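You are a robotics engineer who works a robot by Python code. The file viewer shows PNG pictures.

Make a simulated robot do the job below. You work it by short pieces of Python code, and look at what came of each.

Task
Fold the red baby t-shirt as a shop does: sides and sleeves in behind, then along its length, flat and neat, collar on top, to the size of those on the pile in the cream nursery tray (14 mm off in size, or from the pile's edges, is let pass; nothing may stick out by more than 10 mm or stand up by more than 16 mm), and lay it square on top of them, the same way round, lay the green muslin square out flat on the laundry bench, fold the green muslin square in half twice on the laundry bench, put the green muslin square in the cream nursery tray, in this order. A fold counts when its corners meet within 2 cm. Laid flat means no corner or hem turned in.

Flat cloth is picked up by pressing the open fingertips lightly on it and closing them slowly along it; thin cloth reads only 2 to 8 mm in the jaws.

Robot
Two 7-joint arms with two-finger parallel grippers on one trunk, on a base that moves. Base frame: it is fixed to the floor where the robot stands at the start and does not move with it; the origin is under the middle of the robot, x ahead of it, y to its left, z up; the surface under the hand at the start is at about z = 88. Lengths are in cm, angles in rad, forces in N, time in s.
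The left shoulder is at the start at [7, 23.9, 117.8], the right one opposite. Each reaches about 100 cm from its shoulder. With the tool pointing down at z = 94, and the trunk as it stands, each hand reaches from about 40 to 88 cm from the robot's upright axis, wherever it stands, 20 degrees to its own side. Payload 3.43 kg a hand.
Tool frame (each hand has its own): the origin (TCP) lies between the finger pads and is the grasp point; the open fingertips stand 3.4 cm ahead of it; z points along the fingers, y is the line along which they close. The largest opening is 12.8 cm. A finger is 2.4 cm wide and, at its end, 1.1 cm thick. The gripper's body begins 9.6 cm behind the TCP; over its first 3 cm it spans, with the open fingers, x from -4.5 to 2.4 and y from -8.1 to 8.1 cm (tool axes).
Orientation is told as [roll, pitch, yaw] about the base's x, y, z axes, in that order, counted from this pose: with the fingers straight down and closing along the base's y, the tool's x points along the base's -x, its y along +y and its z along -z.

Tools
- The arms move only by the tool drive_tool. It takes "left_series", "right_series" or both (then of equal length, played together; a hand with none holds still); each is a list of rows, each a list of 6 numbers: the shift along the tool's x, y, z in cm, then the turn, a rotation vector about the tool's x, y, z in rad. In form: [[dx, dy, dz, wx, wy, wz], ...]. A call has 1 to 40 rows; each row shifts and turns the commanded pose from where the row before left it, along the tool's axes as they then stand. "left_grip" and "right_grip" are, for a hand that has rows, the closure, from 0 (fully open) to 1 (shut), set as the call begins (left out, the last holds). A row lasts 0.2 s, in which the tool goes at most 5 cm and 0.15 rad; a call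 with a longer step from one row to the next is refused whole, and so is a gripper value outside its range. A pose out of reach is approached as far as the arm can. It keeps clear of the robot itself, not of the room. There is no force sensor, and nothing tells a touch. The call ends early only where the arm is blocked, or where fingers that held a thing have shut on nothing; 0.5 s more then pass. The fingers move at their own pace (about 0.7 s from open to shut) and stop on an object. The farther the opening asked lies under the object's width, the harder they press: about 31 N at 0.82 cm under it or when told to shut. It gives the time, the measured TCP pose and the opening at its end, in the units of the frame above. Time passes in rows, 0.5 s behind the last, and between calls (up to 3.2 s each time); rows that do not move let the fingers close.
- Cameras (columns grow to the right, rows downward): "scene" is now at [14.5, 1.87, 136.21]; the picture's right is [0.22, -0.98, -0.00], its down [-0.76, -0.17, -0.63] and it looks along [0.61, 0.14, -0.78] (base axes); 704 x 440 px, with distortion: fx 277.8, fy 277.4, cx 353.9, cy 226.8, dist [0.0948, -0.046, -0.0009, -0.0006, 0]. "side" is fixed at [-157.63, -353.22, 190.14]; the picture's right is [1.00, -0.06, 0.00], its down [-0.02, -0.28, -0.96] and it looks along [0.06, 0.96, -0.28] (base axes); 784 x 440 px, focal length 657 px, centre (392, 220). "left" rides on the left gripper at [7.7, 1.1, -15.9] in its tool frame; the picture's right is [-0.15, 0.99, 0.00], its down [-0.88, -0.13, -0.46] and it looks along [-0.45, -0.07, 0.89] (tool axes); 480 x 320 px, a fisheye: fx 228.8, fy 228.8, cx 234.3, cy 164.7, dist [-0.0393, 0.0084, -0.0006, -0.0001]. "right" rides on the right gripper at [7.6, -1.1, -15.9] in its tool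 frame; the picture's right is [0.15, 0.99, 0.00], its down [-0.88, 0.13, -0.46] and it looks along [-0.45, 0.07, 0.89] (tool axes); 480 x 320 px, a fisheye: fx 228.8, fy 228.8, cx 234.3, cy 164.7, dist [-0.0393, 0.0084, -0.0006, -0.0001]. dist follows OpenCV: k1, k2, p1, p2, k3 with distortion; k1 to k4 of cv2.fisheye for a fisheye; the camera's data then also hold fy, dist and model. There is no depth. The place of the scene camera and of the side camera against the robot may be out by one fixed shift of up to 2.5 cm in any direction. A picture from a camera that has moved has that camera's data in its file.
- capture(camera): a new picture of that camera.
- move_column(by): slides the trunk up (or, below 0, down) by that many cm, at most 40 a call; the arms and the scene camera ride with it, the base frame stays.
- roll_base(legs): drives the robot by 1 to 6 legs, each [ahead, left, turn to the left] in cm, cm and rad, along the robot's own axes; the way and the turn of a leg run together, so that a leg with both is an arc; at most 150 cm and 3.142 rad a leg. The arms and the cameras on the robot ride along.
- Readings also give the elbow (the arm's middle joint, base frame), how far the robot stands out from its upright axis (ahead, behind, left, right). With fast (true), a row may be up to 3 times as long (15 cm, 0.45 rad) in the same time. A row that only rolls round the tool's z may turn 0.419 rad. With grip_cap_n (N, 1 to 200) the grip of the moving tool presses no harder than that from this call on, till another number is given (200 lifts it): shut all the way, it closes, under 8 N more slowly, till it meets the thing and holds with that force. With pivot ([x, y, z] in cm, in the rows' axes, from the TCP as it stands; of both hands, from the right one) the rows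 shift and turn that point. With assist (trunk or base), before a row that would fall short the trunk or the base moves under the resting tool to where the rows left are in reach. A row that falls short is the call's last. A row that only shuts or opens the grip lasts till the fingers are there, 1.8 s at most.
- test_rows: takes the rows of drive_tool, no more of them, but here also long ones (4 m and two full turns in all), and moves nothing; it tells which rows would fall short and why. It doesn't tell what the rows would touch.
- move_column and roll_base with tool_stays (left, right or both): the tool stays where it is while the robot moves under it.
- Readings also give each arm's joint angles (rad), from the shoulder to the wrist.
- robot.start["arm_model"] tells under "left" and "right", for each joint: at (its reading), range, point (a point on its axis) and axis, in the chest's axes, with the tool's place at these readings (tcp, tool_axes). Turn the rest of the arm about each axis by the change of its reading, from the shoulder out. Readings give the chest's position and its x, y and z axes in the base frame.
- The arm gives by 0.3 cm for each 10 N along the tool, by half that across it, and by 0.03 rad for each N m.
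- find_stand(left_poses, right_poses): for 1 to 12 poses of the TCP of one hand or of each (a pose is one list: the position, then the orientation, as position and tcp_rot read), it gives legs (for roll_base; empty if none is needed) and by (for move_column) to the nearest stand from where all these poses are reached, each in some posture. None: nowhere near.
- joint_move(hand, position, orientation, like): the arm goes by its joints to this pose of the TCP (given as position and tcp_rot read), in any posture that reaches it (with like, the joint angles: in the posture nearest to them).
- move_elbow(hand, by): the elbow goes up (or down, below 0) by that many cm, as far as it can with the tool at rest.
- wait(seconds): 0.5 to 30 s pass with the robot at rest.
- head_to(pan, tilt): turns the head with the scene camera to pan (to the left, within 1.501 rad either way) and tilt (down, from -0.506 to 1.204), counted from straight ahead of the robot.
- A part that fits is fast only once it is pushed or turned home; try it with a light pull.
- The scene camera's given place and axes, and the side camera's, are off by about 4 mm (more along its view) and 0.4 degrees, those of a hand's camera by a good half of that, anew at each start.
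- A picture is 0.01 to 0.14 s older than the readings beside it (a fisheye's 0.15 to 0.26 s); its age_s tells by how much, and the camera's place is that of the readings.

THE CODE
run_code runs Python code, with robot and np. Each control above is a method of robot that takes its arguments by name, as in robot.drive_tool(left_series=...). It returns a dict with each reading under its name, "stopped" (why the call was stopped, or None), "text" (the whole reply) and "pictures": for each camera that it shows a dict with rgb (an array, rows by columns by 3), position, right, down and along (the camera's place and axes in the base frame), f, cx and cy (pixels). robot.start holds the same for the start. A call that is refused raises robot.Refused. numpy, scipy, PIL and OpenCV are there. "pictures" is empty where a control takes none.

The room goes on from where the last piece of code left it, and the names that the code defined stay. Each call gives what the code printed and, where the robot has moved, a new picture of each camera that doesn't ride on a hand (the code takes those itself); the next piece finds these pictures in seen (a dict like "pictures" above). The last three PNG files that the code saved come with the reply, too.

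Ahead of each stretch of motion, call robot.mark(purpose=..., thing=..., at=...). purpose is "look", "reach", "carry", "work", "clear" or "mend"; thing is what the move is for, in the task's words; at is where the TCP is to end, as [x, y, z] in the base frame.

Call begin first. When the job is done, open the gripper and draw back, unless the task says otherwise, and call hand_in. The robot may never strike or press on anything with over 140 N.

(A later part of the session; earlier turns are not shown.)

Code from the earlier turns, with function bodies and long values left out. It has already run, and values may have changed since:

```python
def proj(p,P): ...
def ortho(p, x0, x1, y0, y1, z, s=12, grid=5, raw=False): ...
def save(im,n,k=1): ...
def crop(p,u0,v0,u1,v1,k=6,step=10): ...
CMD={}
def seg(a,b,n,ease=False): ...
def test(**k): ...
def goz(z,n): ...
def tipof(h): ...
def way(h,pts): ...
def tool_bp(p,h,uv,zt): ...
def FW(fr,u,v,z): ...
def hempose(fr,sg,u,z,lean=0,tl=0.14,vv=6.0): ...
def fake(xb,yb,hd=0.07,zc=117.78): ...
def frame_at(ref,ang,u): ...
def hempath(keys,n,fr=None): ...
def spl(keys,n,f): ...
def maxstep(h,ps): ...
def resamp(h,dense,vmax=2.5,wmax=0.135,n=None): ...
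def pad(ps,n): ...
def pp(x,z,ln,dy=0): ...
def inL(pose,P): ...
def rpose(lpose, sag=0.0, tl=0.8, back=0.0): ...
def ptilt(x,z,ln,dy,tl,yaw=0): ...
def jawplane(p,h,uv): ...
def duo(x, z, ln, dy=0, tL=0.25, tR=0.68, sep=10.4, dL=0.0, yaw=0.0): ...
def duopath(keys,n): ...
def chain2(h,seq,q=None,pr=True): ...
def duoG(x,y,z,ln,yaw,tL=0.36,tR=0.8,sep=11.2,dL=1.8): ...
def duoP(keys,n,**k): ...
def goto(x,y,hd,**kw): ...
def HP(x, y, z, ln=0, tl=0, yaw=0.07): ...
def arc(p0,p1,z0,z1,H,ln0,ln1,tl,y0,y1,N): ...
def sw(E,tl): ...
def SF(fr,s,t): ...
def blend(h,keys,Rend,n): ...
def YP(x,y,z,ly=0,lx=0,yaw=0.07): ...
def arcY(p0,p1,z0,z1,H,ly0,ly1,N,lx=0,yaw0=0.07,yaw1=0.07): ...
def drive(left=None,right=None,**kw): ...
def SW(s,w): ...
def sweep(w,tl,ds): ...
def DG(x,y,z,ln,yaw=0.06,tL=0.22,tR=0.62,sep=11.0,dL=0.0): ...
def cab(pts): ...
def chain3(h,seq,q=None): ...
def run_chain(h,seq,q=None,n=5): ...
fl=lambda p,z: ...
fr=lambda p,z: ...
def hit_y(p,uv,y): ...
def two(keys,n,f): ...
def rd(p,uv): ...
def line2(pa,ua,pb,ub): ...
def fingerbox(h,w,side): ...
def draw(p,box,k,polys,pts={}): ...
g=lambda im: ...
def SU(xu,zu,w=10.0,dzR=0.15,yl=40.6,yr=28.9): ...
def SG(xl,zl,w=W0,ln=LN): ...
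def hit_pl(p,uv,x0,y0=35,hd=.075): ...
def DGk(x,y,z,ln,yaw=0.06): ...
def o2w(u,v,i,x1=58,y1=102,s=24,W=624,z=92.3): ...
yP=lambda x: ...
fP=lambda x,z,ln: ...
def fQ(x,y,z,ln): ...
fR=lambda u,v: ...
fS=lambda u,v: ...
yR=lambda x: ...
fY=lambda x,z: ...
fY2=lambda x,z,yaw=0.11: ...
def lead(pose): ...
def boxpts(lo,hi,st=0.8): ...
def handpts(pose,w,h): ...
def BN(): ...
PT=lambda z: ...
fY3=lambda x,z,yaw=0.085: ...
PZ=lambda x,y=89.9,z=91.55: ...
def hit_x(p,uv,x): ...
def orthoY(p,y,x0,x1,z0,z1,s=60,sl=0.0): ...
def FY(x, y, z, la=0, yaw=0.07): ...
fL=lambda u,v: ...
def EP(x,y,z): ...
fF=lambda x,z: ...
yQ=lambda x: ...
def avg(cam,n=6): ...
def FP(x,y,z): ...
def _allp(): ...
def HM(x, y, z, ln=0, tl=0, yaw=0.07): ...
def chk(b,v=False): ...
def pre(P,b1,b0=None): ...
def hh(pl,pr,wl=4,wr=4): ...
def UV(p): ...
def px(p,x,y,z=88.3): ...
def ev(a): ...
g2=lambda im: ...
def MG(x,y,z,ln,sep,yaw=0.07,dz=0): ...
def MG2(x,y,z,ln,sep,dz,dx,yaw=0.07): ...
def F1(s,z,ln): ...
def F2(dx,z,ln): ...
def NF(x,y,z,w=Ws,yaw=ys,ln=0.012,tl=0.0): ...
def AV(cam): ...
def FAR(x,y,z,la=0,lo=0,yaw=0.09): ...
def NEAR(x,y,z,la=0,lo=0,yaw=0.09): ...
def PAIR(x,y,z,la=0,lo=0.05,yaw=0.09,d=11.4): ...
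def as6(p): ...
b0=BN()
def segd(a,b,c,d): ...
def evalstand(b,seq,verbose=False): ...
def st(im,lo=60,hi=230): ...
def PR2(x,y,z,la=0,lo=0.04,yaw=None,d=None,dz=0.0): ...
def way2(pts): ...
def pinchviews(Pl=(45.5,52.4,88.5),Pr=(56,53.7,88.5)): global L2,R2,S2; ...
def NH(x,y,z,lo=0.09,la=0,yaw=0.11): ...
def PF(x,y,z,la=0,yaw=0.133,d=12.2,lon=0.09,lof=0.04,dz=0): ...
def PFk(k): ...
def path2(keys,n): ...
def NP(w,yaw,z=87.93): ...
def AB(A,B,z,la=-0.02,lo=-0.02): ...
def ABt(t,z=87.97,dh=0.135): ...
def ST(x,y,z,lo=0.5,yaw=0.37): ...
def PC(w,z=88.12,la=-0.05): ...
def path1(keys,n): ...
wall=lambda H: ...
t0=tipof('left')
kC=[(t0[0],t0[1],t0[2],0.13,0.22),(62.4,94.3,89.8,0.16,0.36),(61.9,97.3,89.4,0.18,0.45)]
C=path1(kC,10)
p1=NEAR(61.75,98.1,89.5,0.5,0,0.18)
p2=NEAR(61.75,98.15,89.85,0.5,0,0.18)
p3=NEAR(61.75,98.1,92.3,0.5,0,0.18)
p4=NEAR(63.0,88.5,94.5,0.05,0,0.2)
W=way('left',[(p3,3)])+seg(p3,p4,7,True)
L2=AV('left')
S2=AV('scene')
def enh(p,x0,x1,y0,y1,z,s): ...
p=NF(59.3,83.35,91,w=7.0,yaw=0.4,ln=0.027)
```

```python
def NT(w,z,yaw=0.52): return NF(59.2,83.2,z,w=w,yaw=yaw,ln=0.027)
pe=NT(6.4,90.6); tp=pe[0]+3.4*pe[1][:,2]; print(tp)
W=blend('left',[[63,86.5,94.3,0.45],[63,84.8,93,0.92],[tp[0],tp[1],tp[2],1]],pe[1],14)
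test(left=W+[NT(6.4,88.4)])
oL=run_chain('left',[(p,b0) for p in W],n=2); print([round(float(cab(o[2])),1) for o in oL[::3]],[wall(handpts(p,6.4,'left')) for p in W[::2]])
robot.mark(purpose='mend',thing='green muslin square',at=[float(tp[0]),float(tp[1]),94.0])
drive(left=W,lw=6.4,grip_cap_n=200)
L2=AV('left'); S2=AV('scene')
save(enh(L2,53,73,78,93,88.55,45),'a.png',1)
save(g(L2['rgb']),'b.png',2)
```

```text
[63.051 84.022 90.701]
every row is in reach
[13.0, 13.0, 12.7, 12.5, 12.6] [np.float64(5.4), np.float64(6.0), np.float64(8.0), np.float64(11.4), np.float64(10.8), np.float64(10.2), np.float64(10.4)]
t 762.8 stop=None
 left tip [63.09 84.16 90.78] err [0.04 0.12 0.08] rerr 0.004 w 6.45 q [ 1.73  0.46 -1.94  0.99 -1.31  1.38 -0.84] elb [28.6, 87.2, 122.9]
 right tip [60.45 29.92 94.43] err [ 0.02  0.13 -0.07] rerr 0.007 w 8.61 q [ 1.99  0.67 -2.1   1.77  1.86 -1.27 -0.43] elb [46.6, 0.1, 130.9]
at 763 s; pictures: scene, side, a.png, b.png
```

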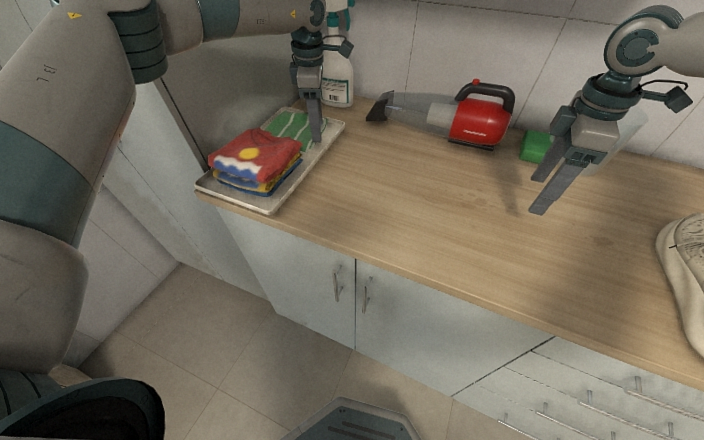

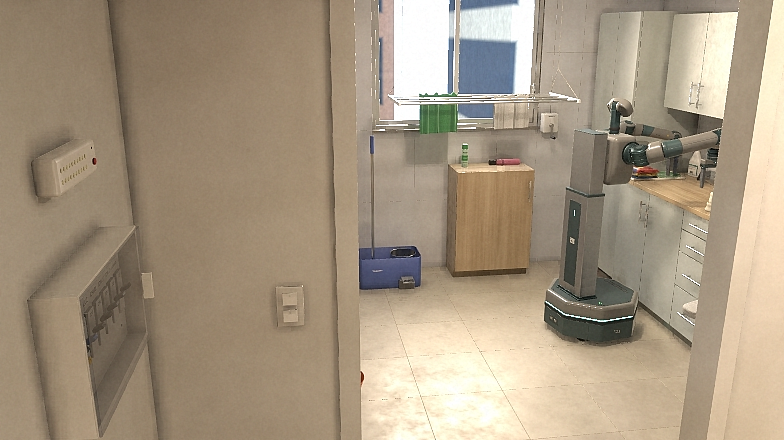

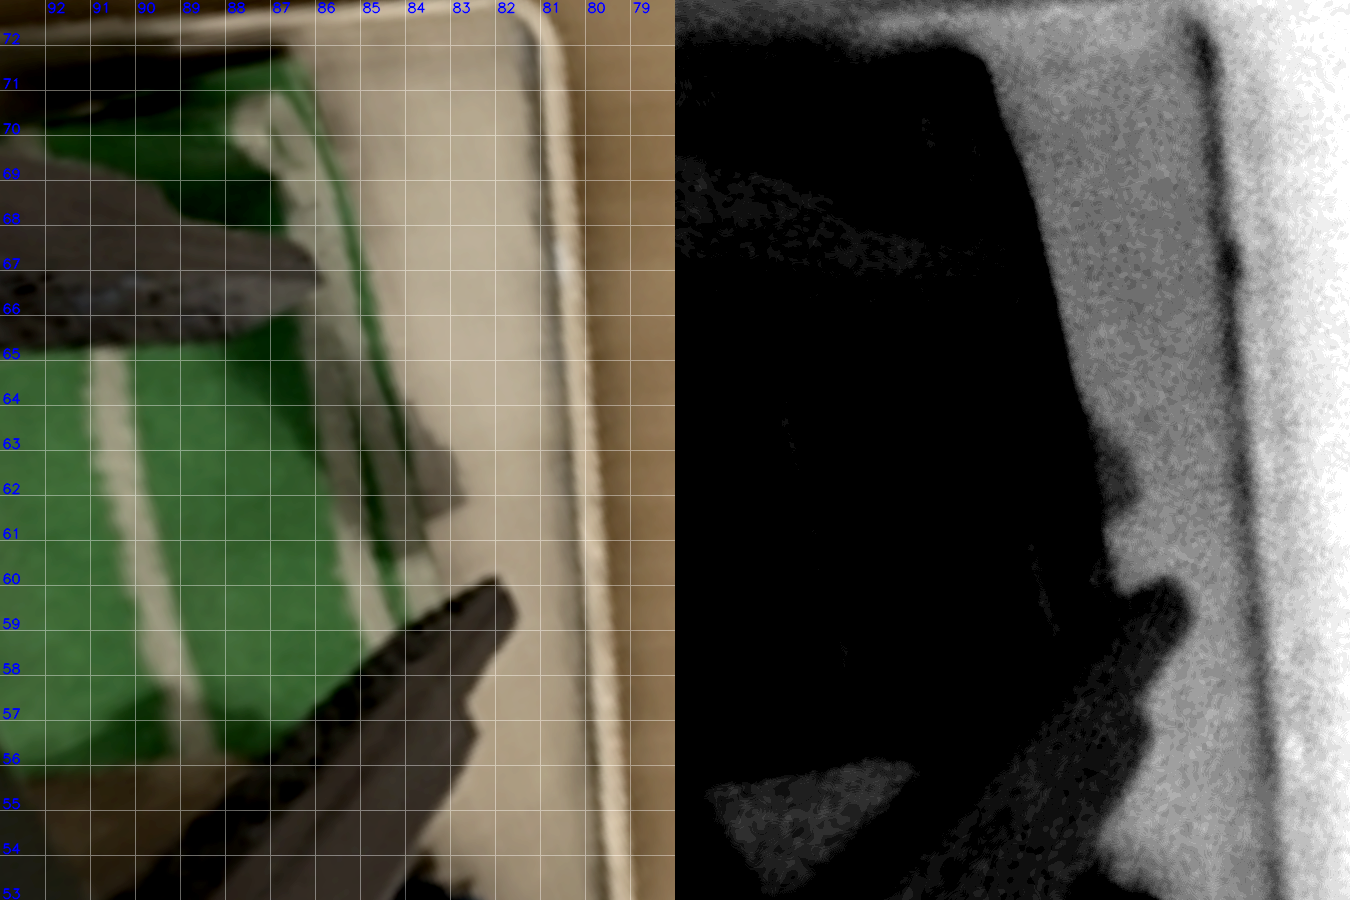

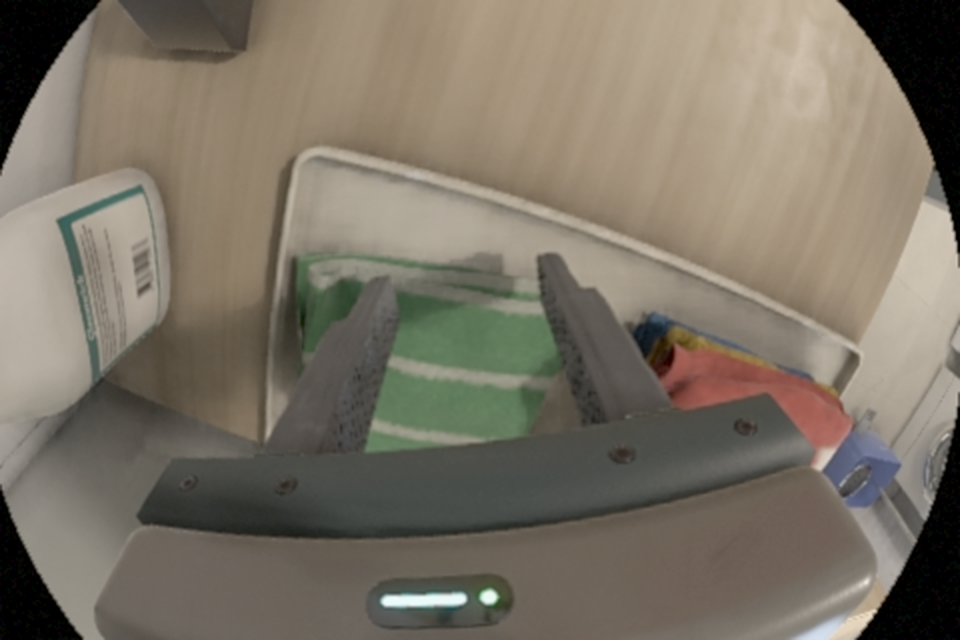

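```python
def NT(w,z,yaw=0.52): return NF(59.2,83.53,z,w=w,yaw=yaw,ln=0.027)
robot.mark(purpose='mend',thing='green muslin square',at=[63.8,84.8,91.9])
drive(left=way('left',[(NT(6.4,89.3),2),(NT(6.4,88.42),3)]))
L2=AV('left')
save(st(g(ortho(L2,53,73,78,93,88.55,50,1)),40,220),'a.png',1)
```

```text
t 764.2 stop=None
 left tip [63.04 84.46 88.72] err [-0.01  0.1   0.2 ] rerr 0.003 w 6.45 q [ 1.7   0.46 -1.94  0.98 -1.32  1.35 -0.85] elb [28.7, 87.3, 121.7]
 right tip [60.43 29.91 94.45] err [ 0.    0.11 -0.05] rerr 0.006 w 8.61 q [ 1.99  0.67 -2.1   1.77  1.86 -1.27 -0.43] elb [46.6, 0.1, 130.9]
at 764 s; pictures: scene, side, a.png
```

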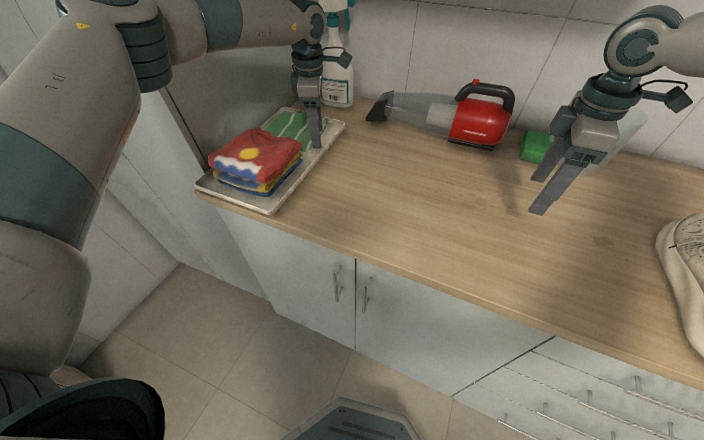

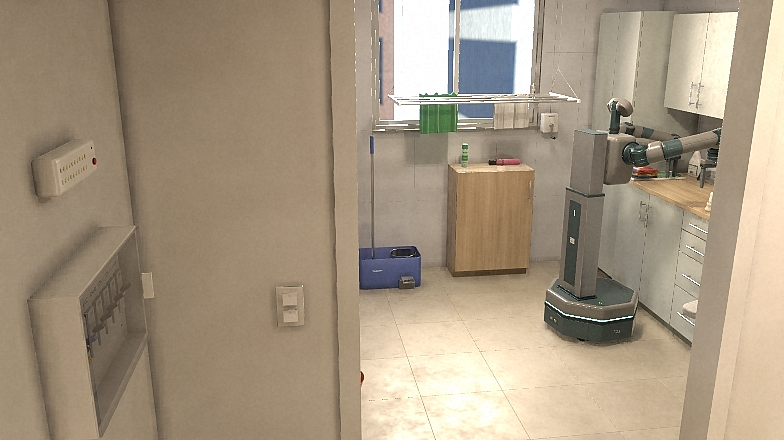

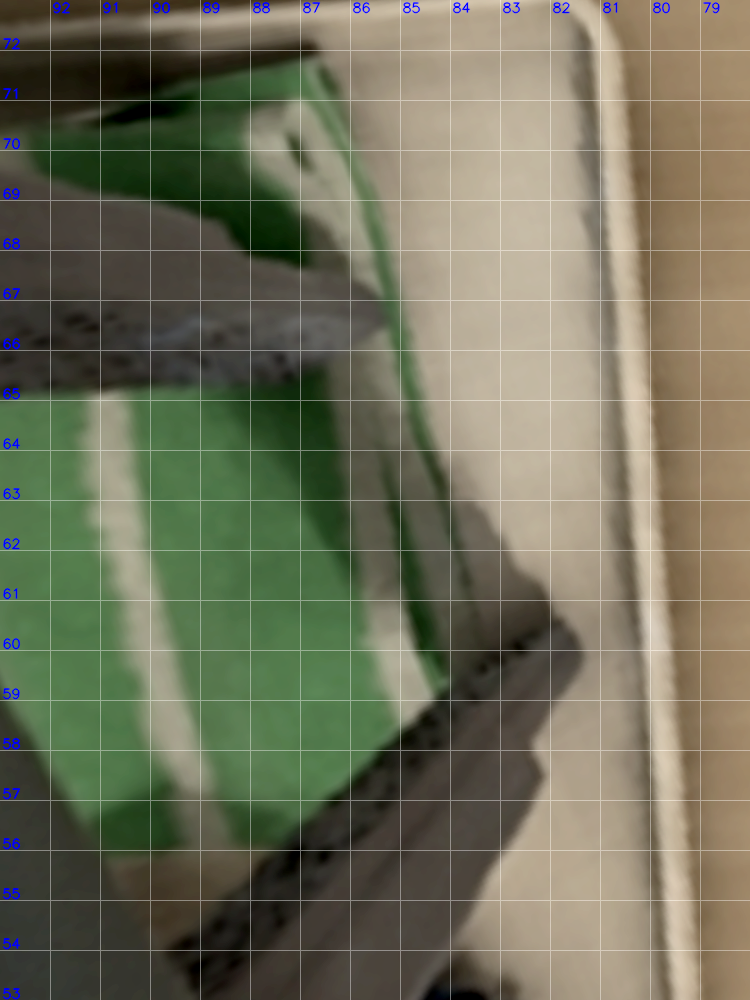

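```python
a0=st(g(ortho(L2,53,73,78,93,88.55,45,1)),40,220)
drive(left=way('left',[(NT(6.4,88.32),1)]),quiet=True)
for w in (7.0,7.55,8.1):
    drive(left=way('left',[(NT(w,88.32),1)]),lw=w,quiet=(w<8))
L2=AV('left'); S2=AV('scene')
save(np.hstack([a0,st(g(ortho(L2,53,73,78,93,88.55,45,1)),40,220)]),'a.png',1)
save(st(g(crop(S2,275,105,355,175,13,10)),40,220),'b.png',1)
```

```text
t 767.1 stop=None
 left tip [63.69 84.82 88.71] err [-0.09  0.04  0.27] rerr 0.004 w 8.14 q [ 1.69  0.44 -1.93  0.92 -1.31  1.36 -0.88] elb [29.3, 86.6, 121.4]
 right tip [60.43 29.88 94.44] err [ 0.    0.08 -0.06] rerr 0.006 w 8.61 q [ 1.99  0.67 -2.1   1.76  1.86 -1.27 -0.43] elb [46.6, 0.1, 130.9]
at 767 s; pictures: scene, side, a.png, b.png
```

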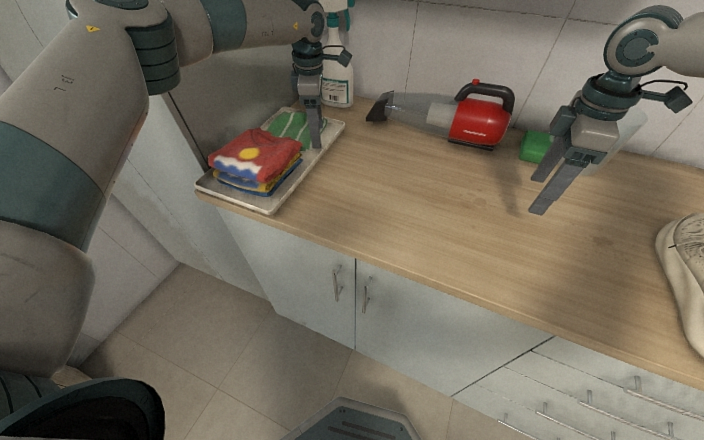

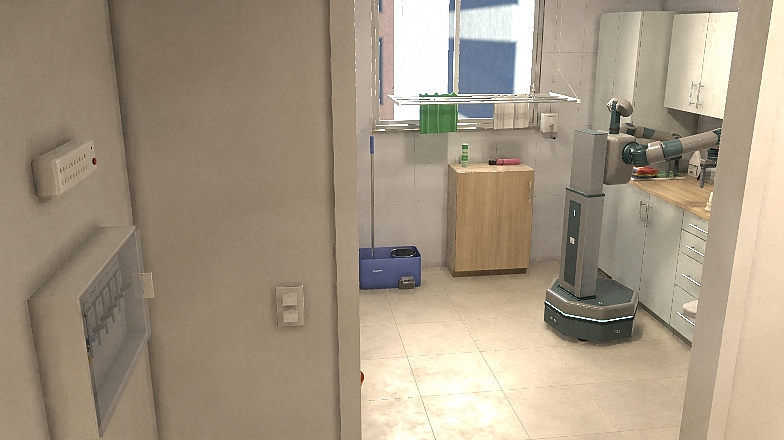

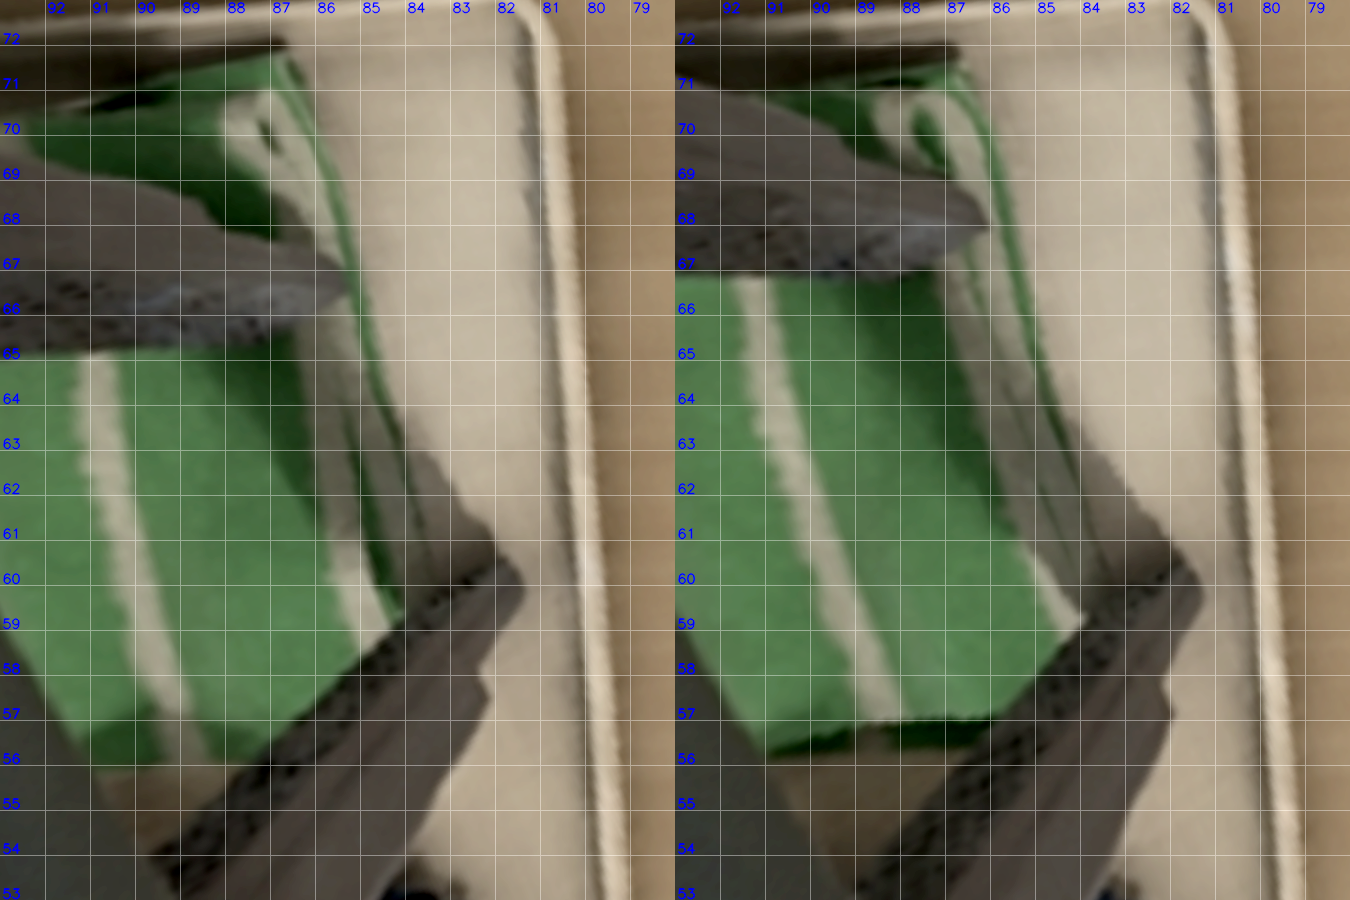

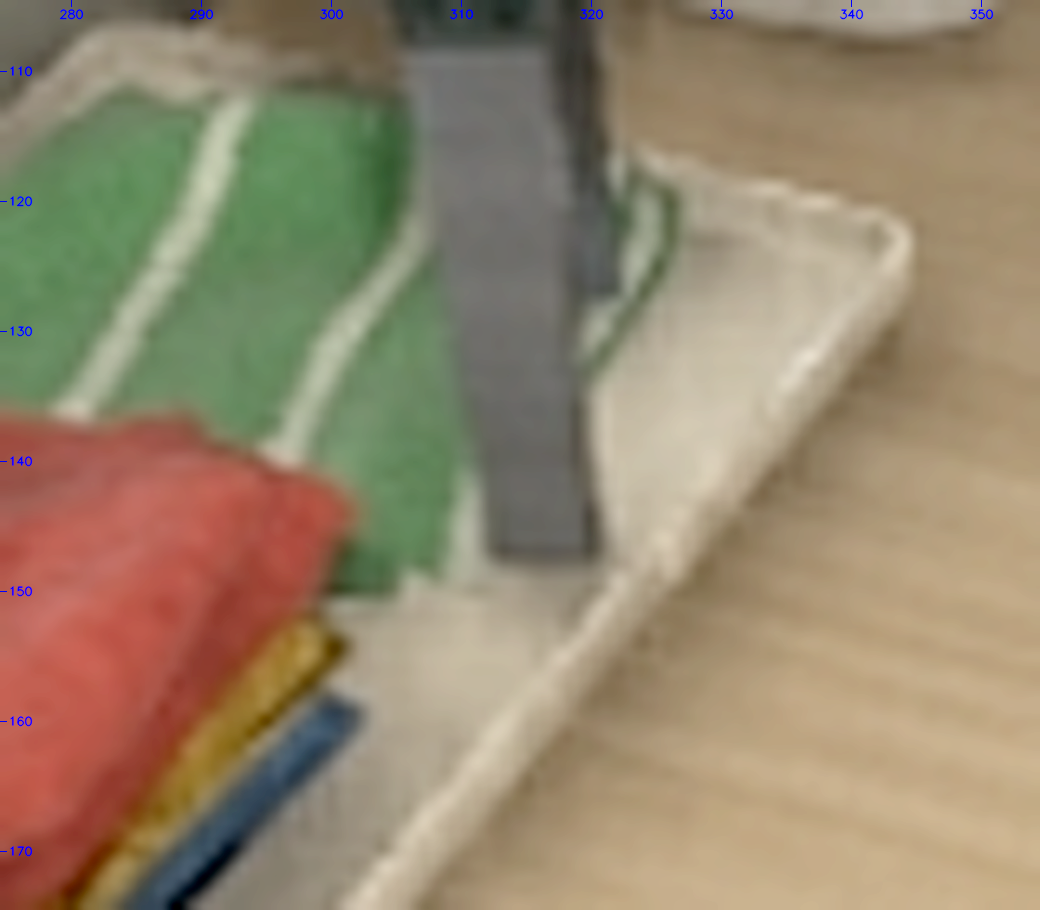

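```python
pe,w=AB((59.3,81.2),(57.3,88.0),92.3,la=0,lo=0); tp=pe[0]+3.4*pe[1][:,2]; print(tp,w)
W=way('left',[(NT(8.1,90.0),2)])
CMD0=CMD['left']
W+=seg(W[-1],NF(58.5,83.5,92.8,w=8.1,yaw=0.2,ln=0),3)
W+=seg(W[-1],pe,11)
test(left=W)
oL=run_chain('left',[(p,b0) for p in W],n=2); print([round(float(cab(o[2])),1) for o in oL[::3]])
def lowx(p,w):
    H=handpts(p,w,'left'); m=H[:,2]<96; return H[m][:,0].min().round(1)
print([lowx(p,8.1) for p in W])
```

```text
[58.3 84.6 92.3] 5.988018058667738
every row is in reach
[13.2, 13.4, 12.5, 11.3, 10.2, 9.3]
[np.float64(58.1), np.float64(58.1), np.float64(57.8), np.float64(57.6), np.float64(57.4), np.float64(57.0), np.float64(56.5), np.float64(56.0), np.float64(55.6), np.float64(55.3), np.float64(55.1), np.float64(55.1), np.float64(55.1), np.float64(55.1), np.float64(55.3), np.float64(55.5)]
at 767 s; pictures: scene, side
```

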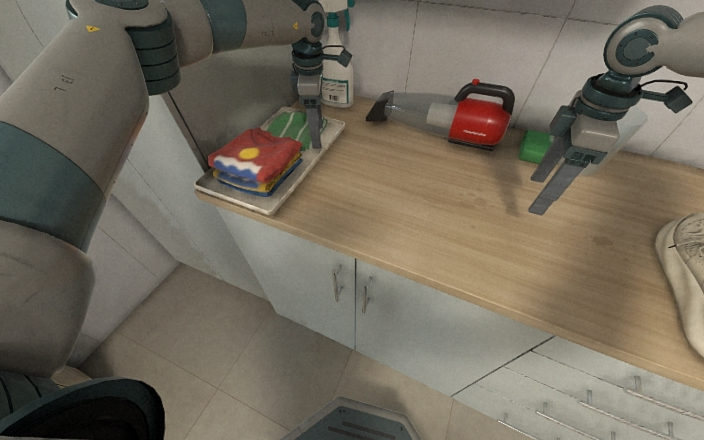

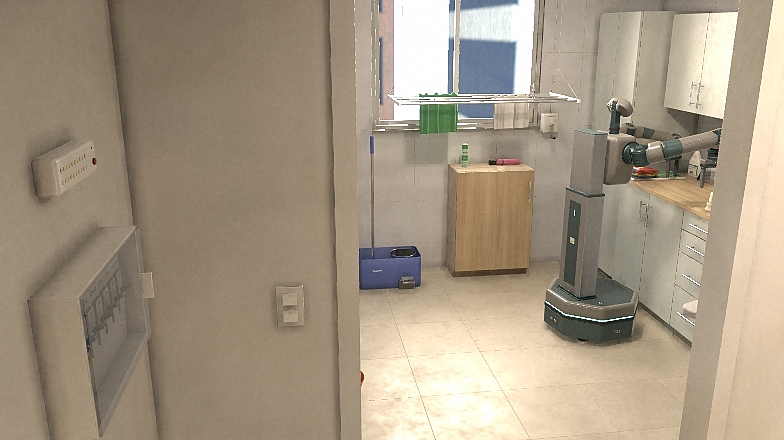

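```python
robot.mark(purpose='mend',thing='green muslin square',at=[58.3,84.6,95.7])
drive(left=W[:2],quiet=True)
drive(left=W[2:],lw=6.0)
L2=AV('left'); S2=AV('scene')
save(enh(L2,52,64,80,90,88.6,70),'a.png',1)
save(st(g(ortho(L2,50,74,78,103,88.6,44,1)),30,210),'b.png',1)
```

```text
t 771.3 stop=None
 left tip [58.23 84.67 92.29] err [-0.09  0.07 -0.01] rerr 0.005 w 6.04 q [ 1.72  0.6  -1.82  1.22 -1.4   1.45 -2.54] elb [24.6, 91.6, 122.8]
 right tip [60.45 29.92 94.43] err [ 0.02  0.13 -0.07] rerr 0.008 w 8.61 q [ 1.99  0.67 -2.1   1.76  1.86 -1.27 -0.43] elb [46.6, 0.1, 130.9]
at 771 s; pictures: scene, side, a.png, b.png
```

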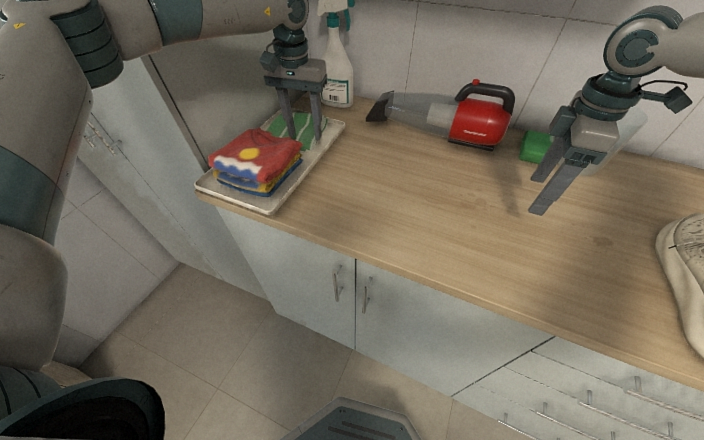

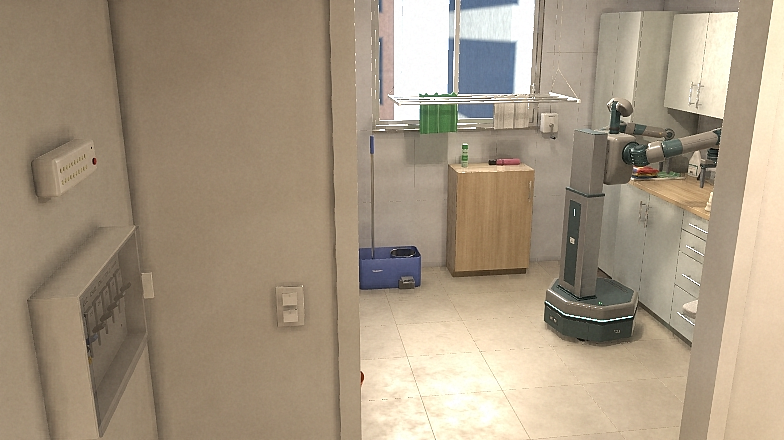

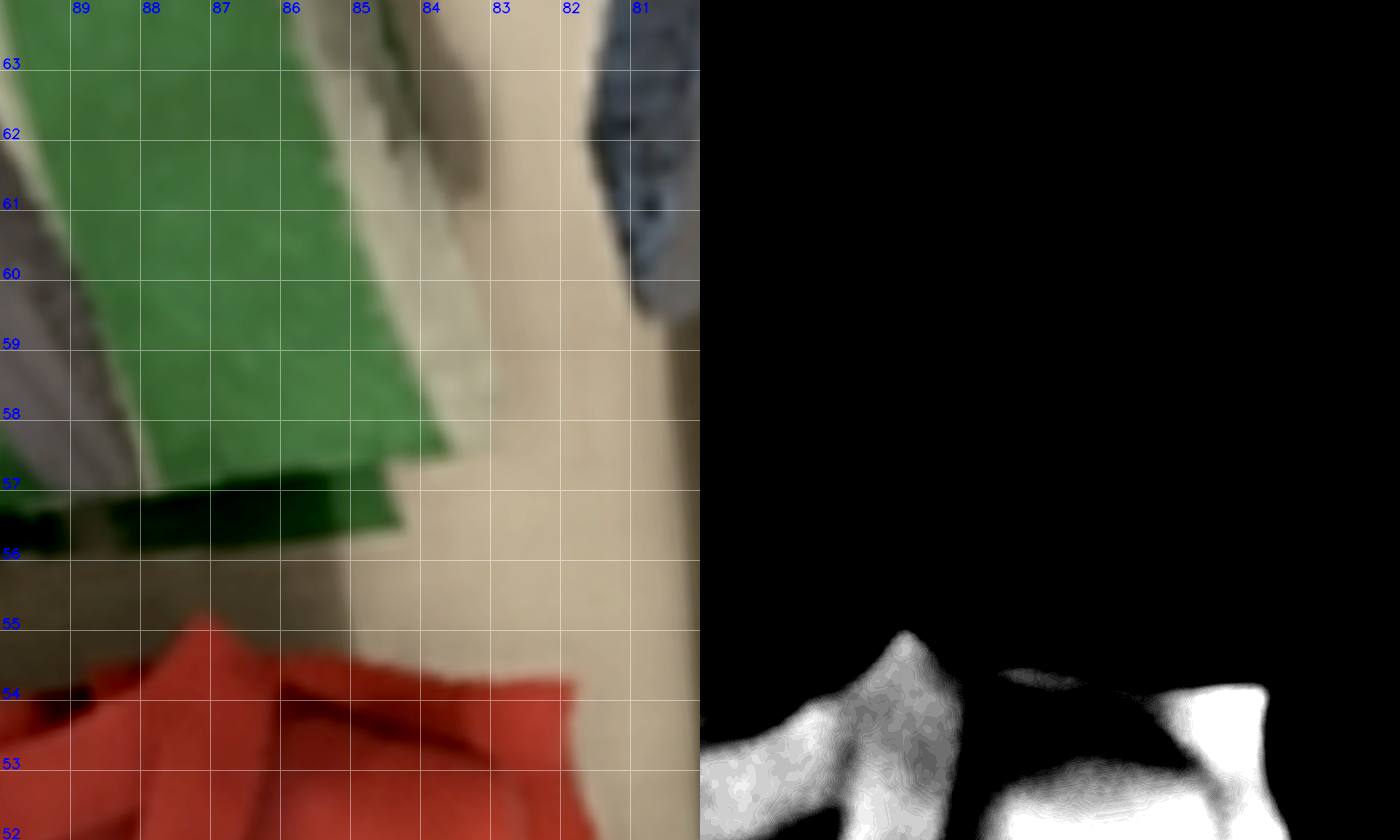

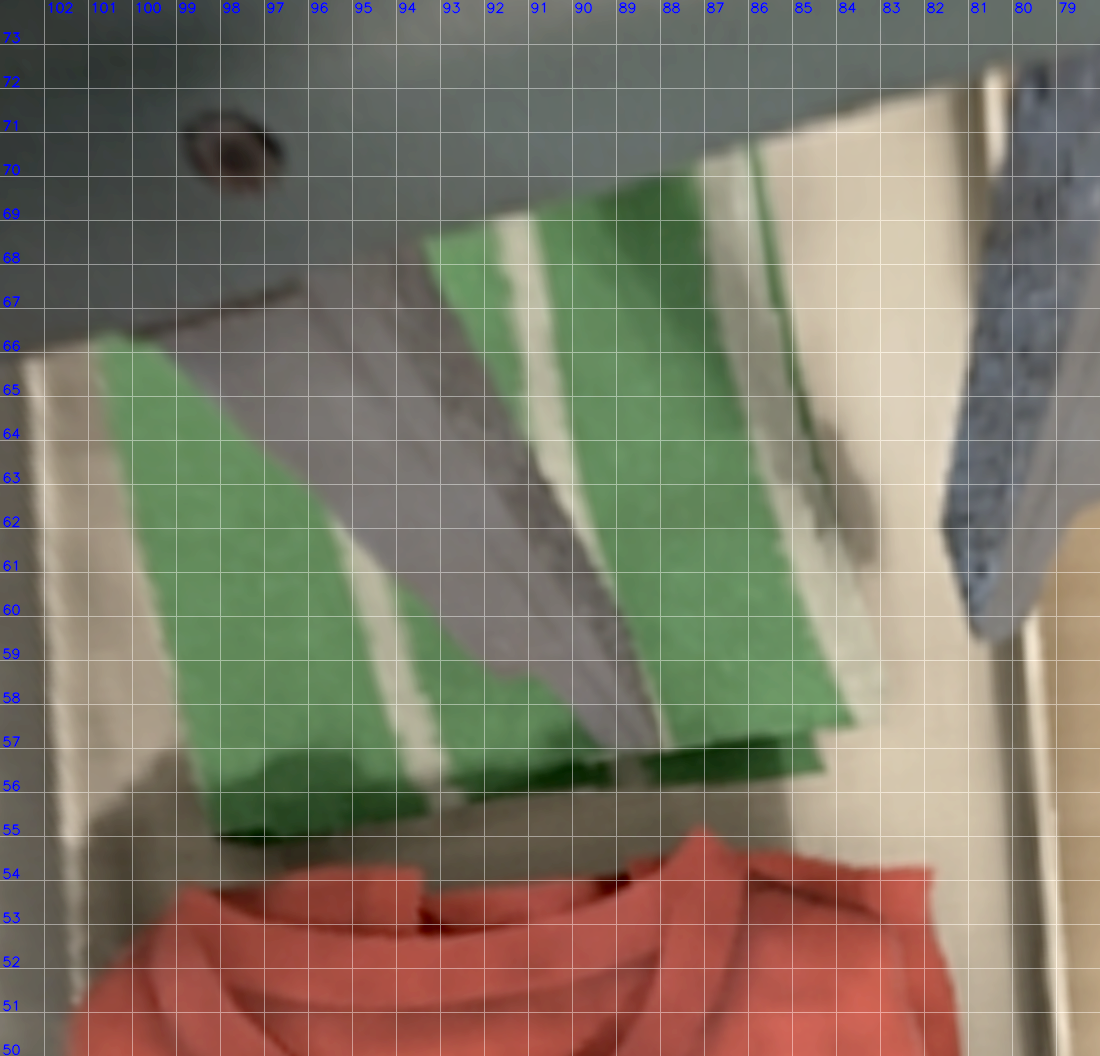

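```python
A0=np.array([57.75,82.48]); B0=np.array([55.75,87.05]); B1=np.array([56.3,85.75])
def ABt(t,z=88.43,dh=0.17):
    B=B0+(B1-B0)*t; d=np.linalg.norm(B-A0)
    return AB(A0,B,z,la=-dh/d,lo=-0.08)
p,w=ABt(0); print(w)
oL=run_chain('left',[(q,b0) for q in [ABt(0,91)[0],p]],n=2); print([round(float(cab(o[2])),1) for o in oL],oL[-1][2][3].round(1))
robot.mark(purpose='mend',thing='green muslin square',at=[57.0,84.2,91.8])
drive(left=way('left',[(AB(A0+[0.5,0],B0+[0.5,0],90.6,la=-0.03,lo=-0.08)[0],4),(ABt(0,89.2)[0],2),(p,2)]),lw=w)
L2=AV('left'); S2=AV('scene')
save(st(g(ortho(L2,52,64,80,92,88.6,70,1)),20,200),'a.png',1)
save(st(g(crop(S2,265,105,345,175,13,10)),40,220),'b.png',1)
```

```text
3.8884767214050364
[8.8, 8.8] [ 25.2  91.2 120.1]
t 773.3 stop=None
 left tip [56.69 84.85 88.72] err [-0.06  0.07  0.29] rerr 0.005 w 3.85 q [ 1.68  0.61 -1.85  1.16 -1.33  1.44 -2.48] elb [24.8, 91.7, 120.9]
 right tip [60.39 29.9  94.46] err [-0.04  0.1  -0.04] rerr 0.006 w 8.61 q [ 1.99  0.67 -2.1   1.76  1.86 -1.27 -0.43] elb [46.6, 0.1, 130.9]
at 773 s; pictures: scene, side, a.png, b.png
```

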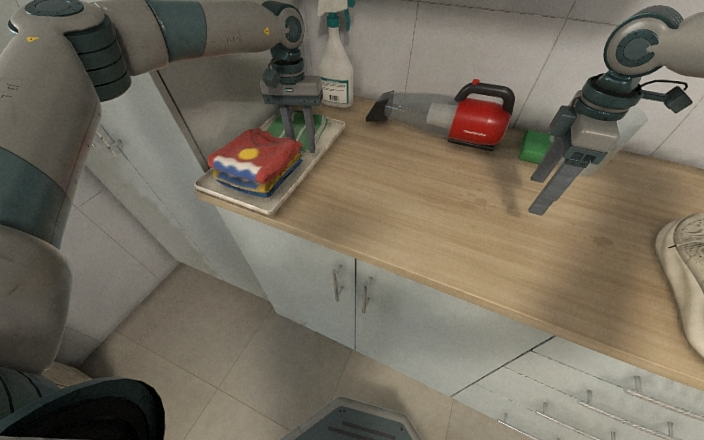

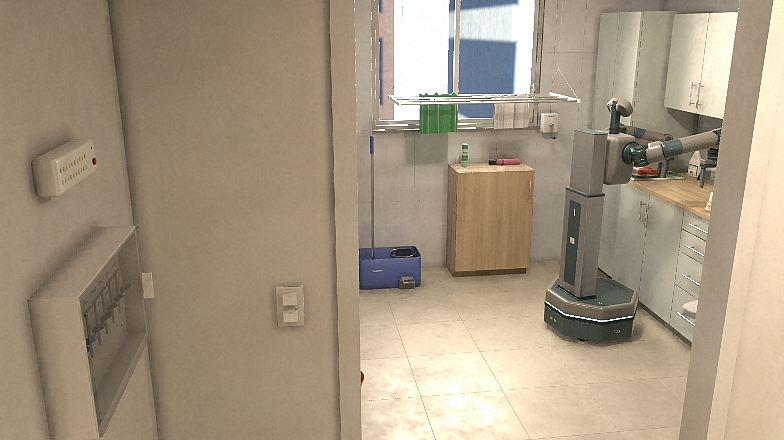

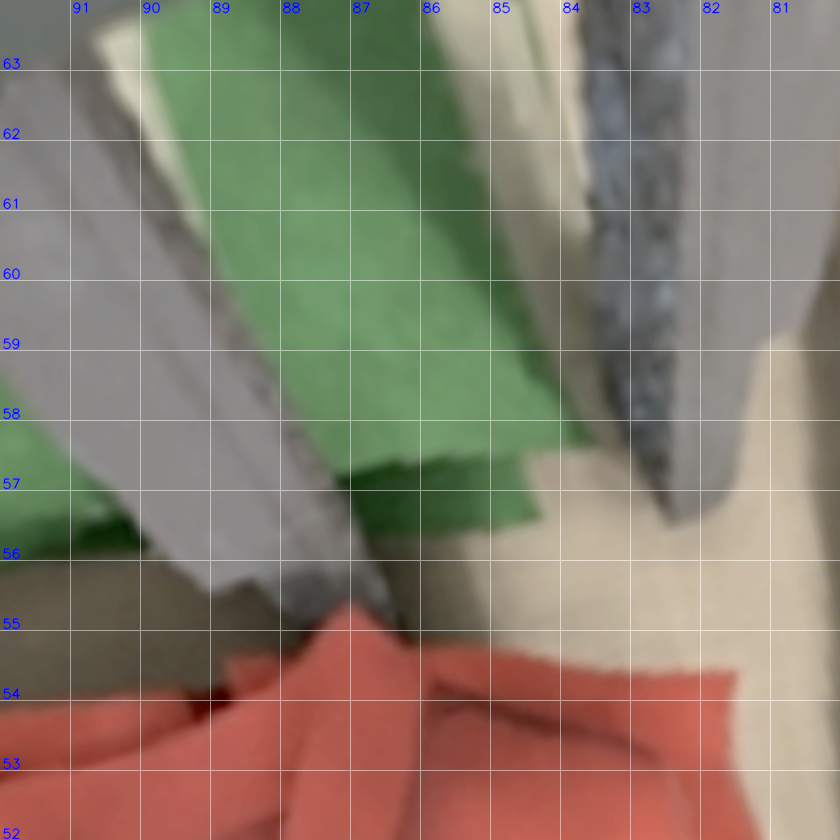

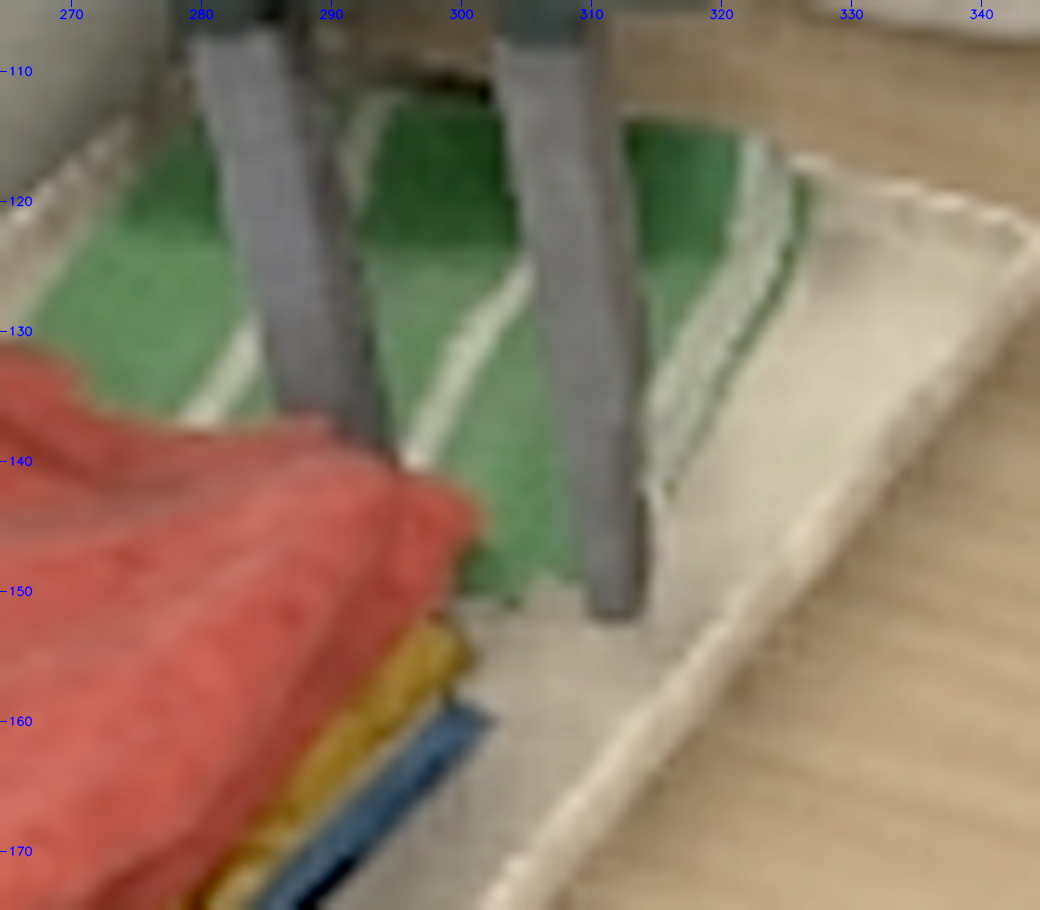

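```python
a0=st(g(ortho(L2,52,62,80,92,88.6,60,1)),20,200)
for t in (0.33,0.66,1.0):
    p,w=ABt(t); drive(left=way('left',[(p,1)]),lw=w,quiet=(t<0.9))
L2=AV('left'); S2=AV('scene')
save(np.hstack([a0,st(g(ortho(L2,52,62,80,92,88.6,60,1)),20,200)]),'a.png',1)
save(st(g(crop(S2,255,100,345,175,12,10)),40,220),'b.png',1)
```

```text
t 775.6 stop=None
 left tip [56.96 84.27 88.73] err [-0.06  0.14  0.3 ] rerr 0.006 w 2.49 q [ 1.67  0.6  -1.84  1.16 -1.32  1.44 -2.48] elb [25.0, 91.5, 120.9]
 right tip [60.42 29.92 94.45] err [-0.01  0.12 -0.05] rerr 0.006 w 8.61 q [ 1.99  0.67 -2.1   1.76  1.86 -1.27 -0.43] elb [46.6, 0.1, 130.9]
at 776 s; pictures: scene, side, a.png, b.png
```

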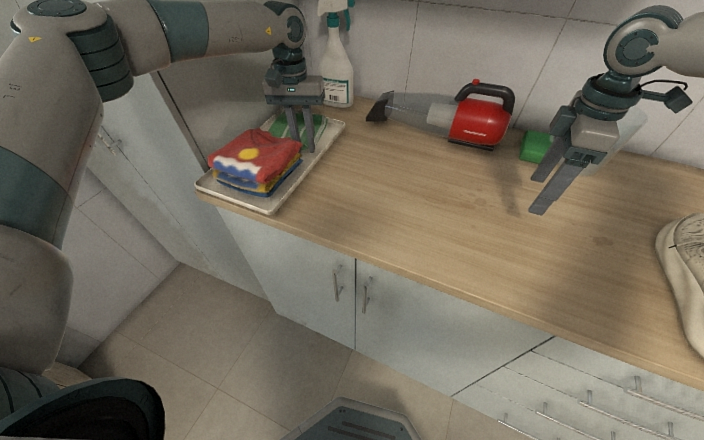

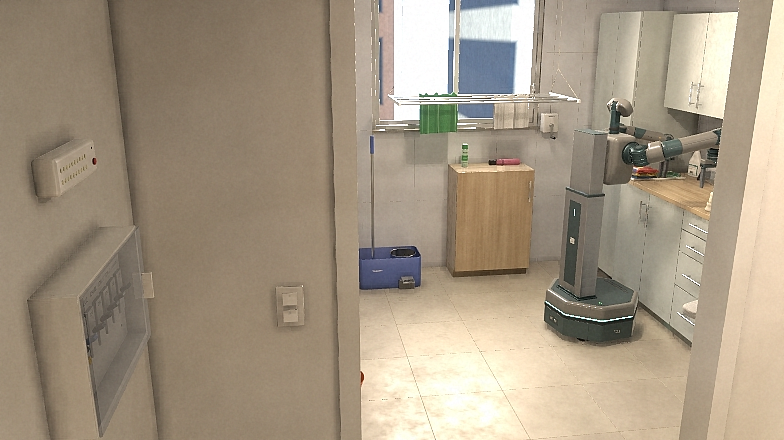

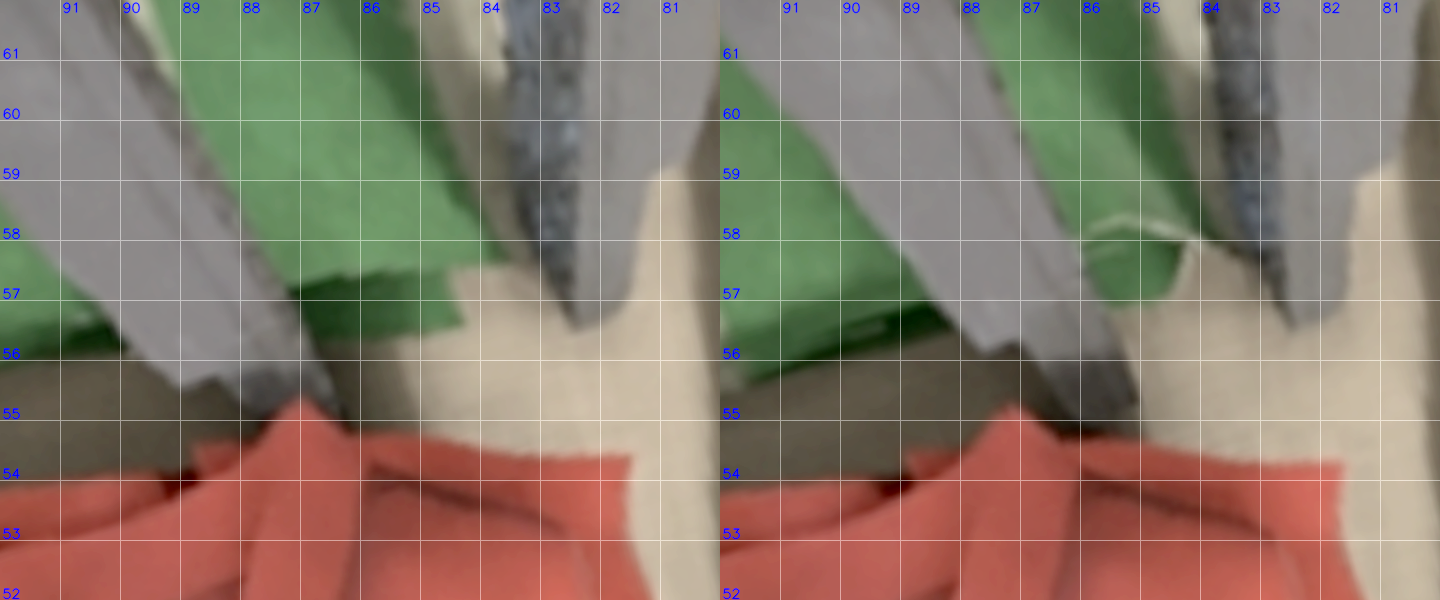

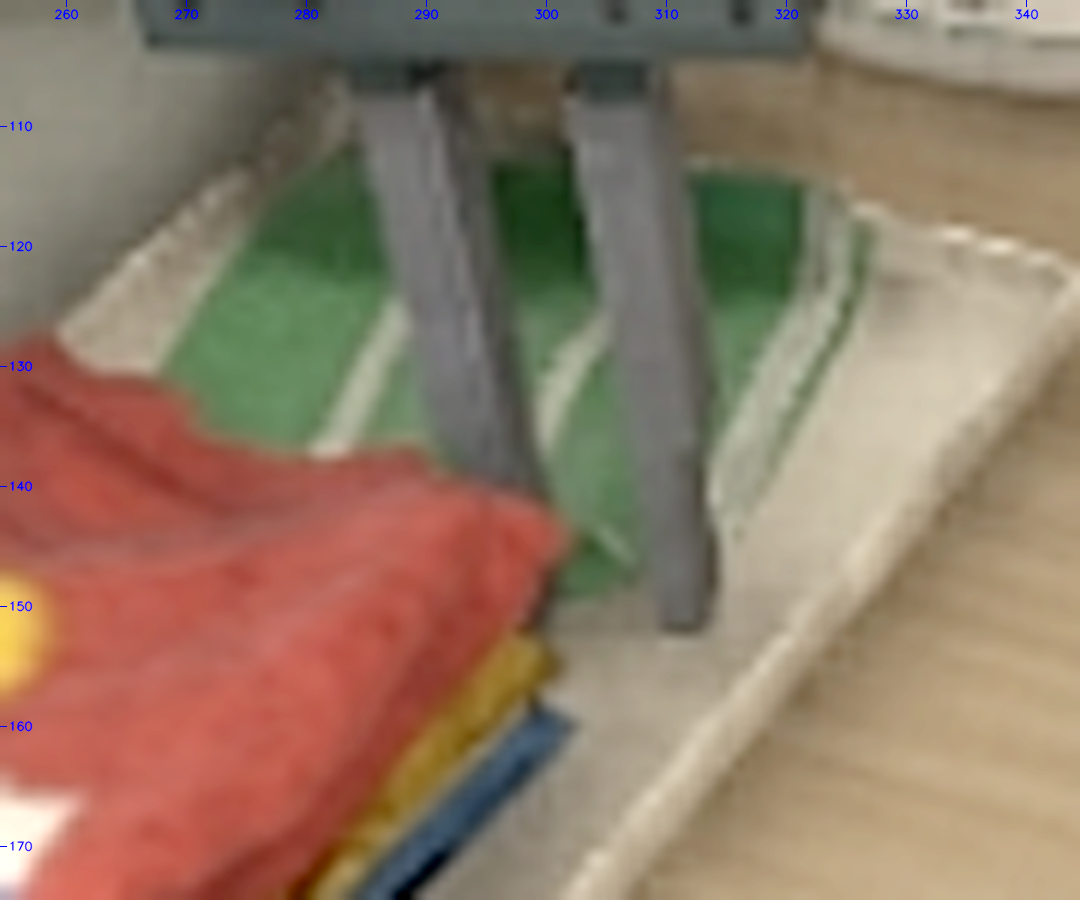

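```python
u=np.ravel(proj(L2,np.array([57.3,84.5,88.7]))).astype(int); print(u)
save(st(g(crop(L2,u[0]-35,u[1]-30,u[0]+45,u[1]+35,14,10)),20,200),'a.png',1)
save(st(g(crop(S2,292,135,322,160,36,5)),50,210),'b.png',1)
```

```text
[234 148]
at 776 s; pictures: a.png, b.png
```

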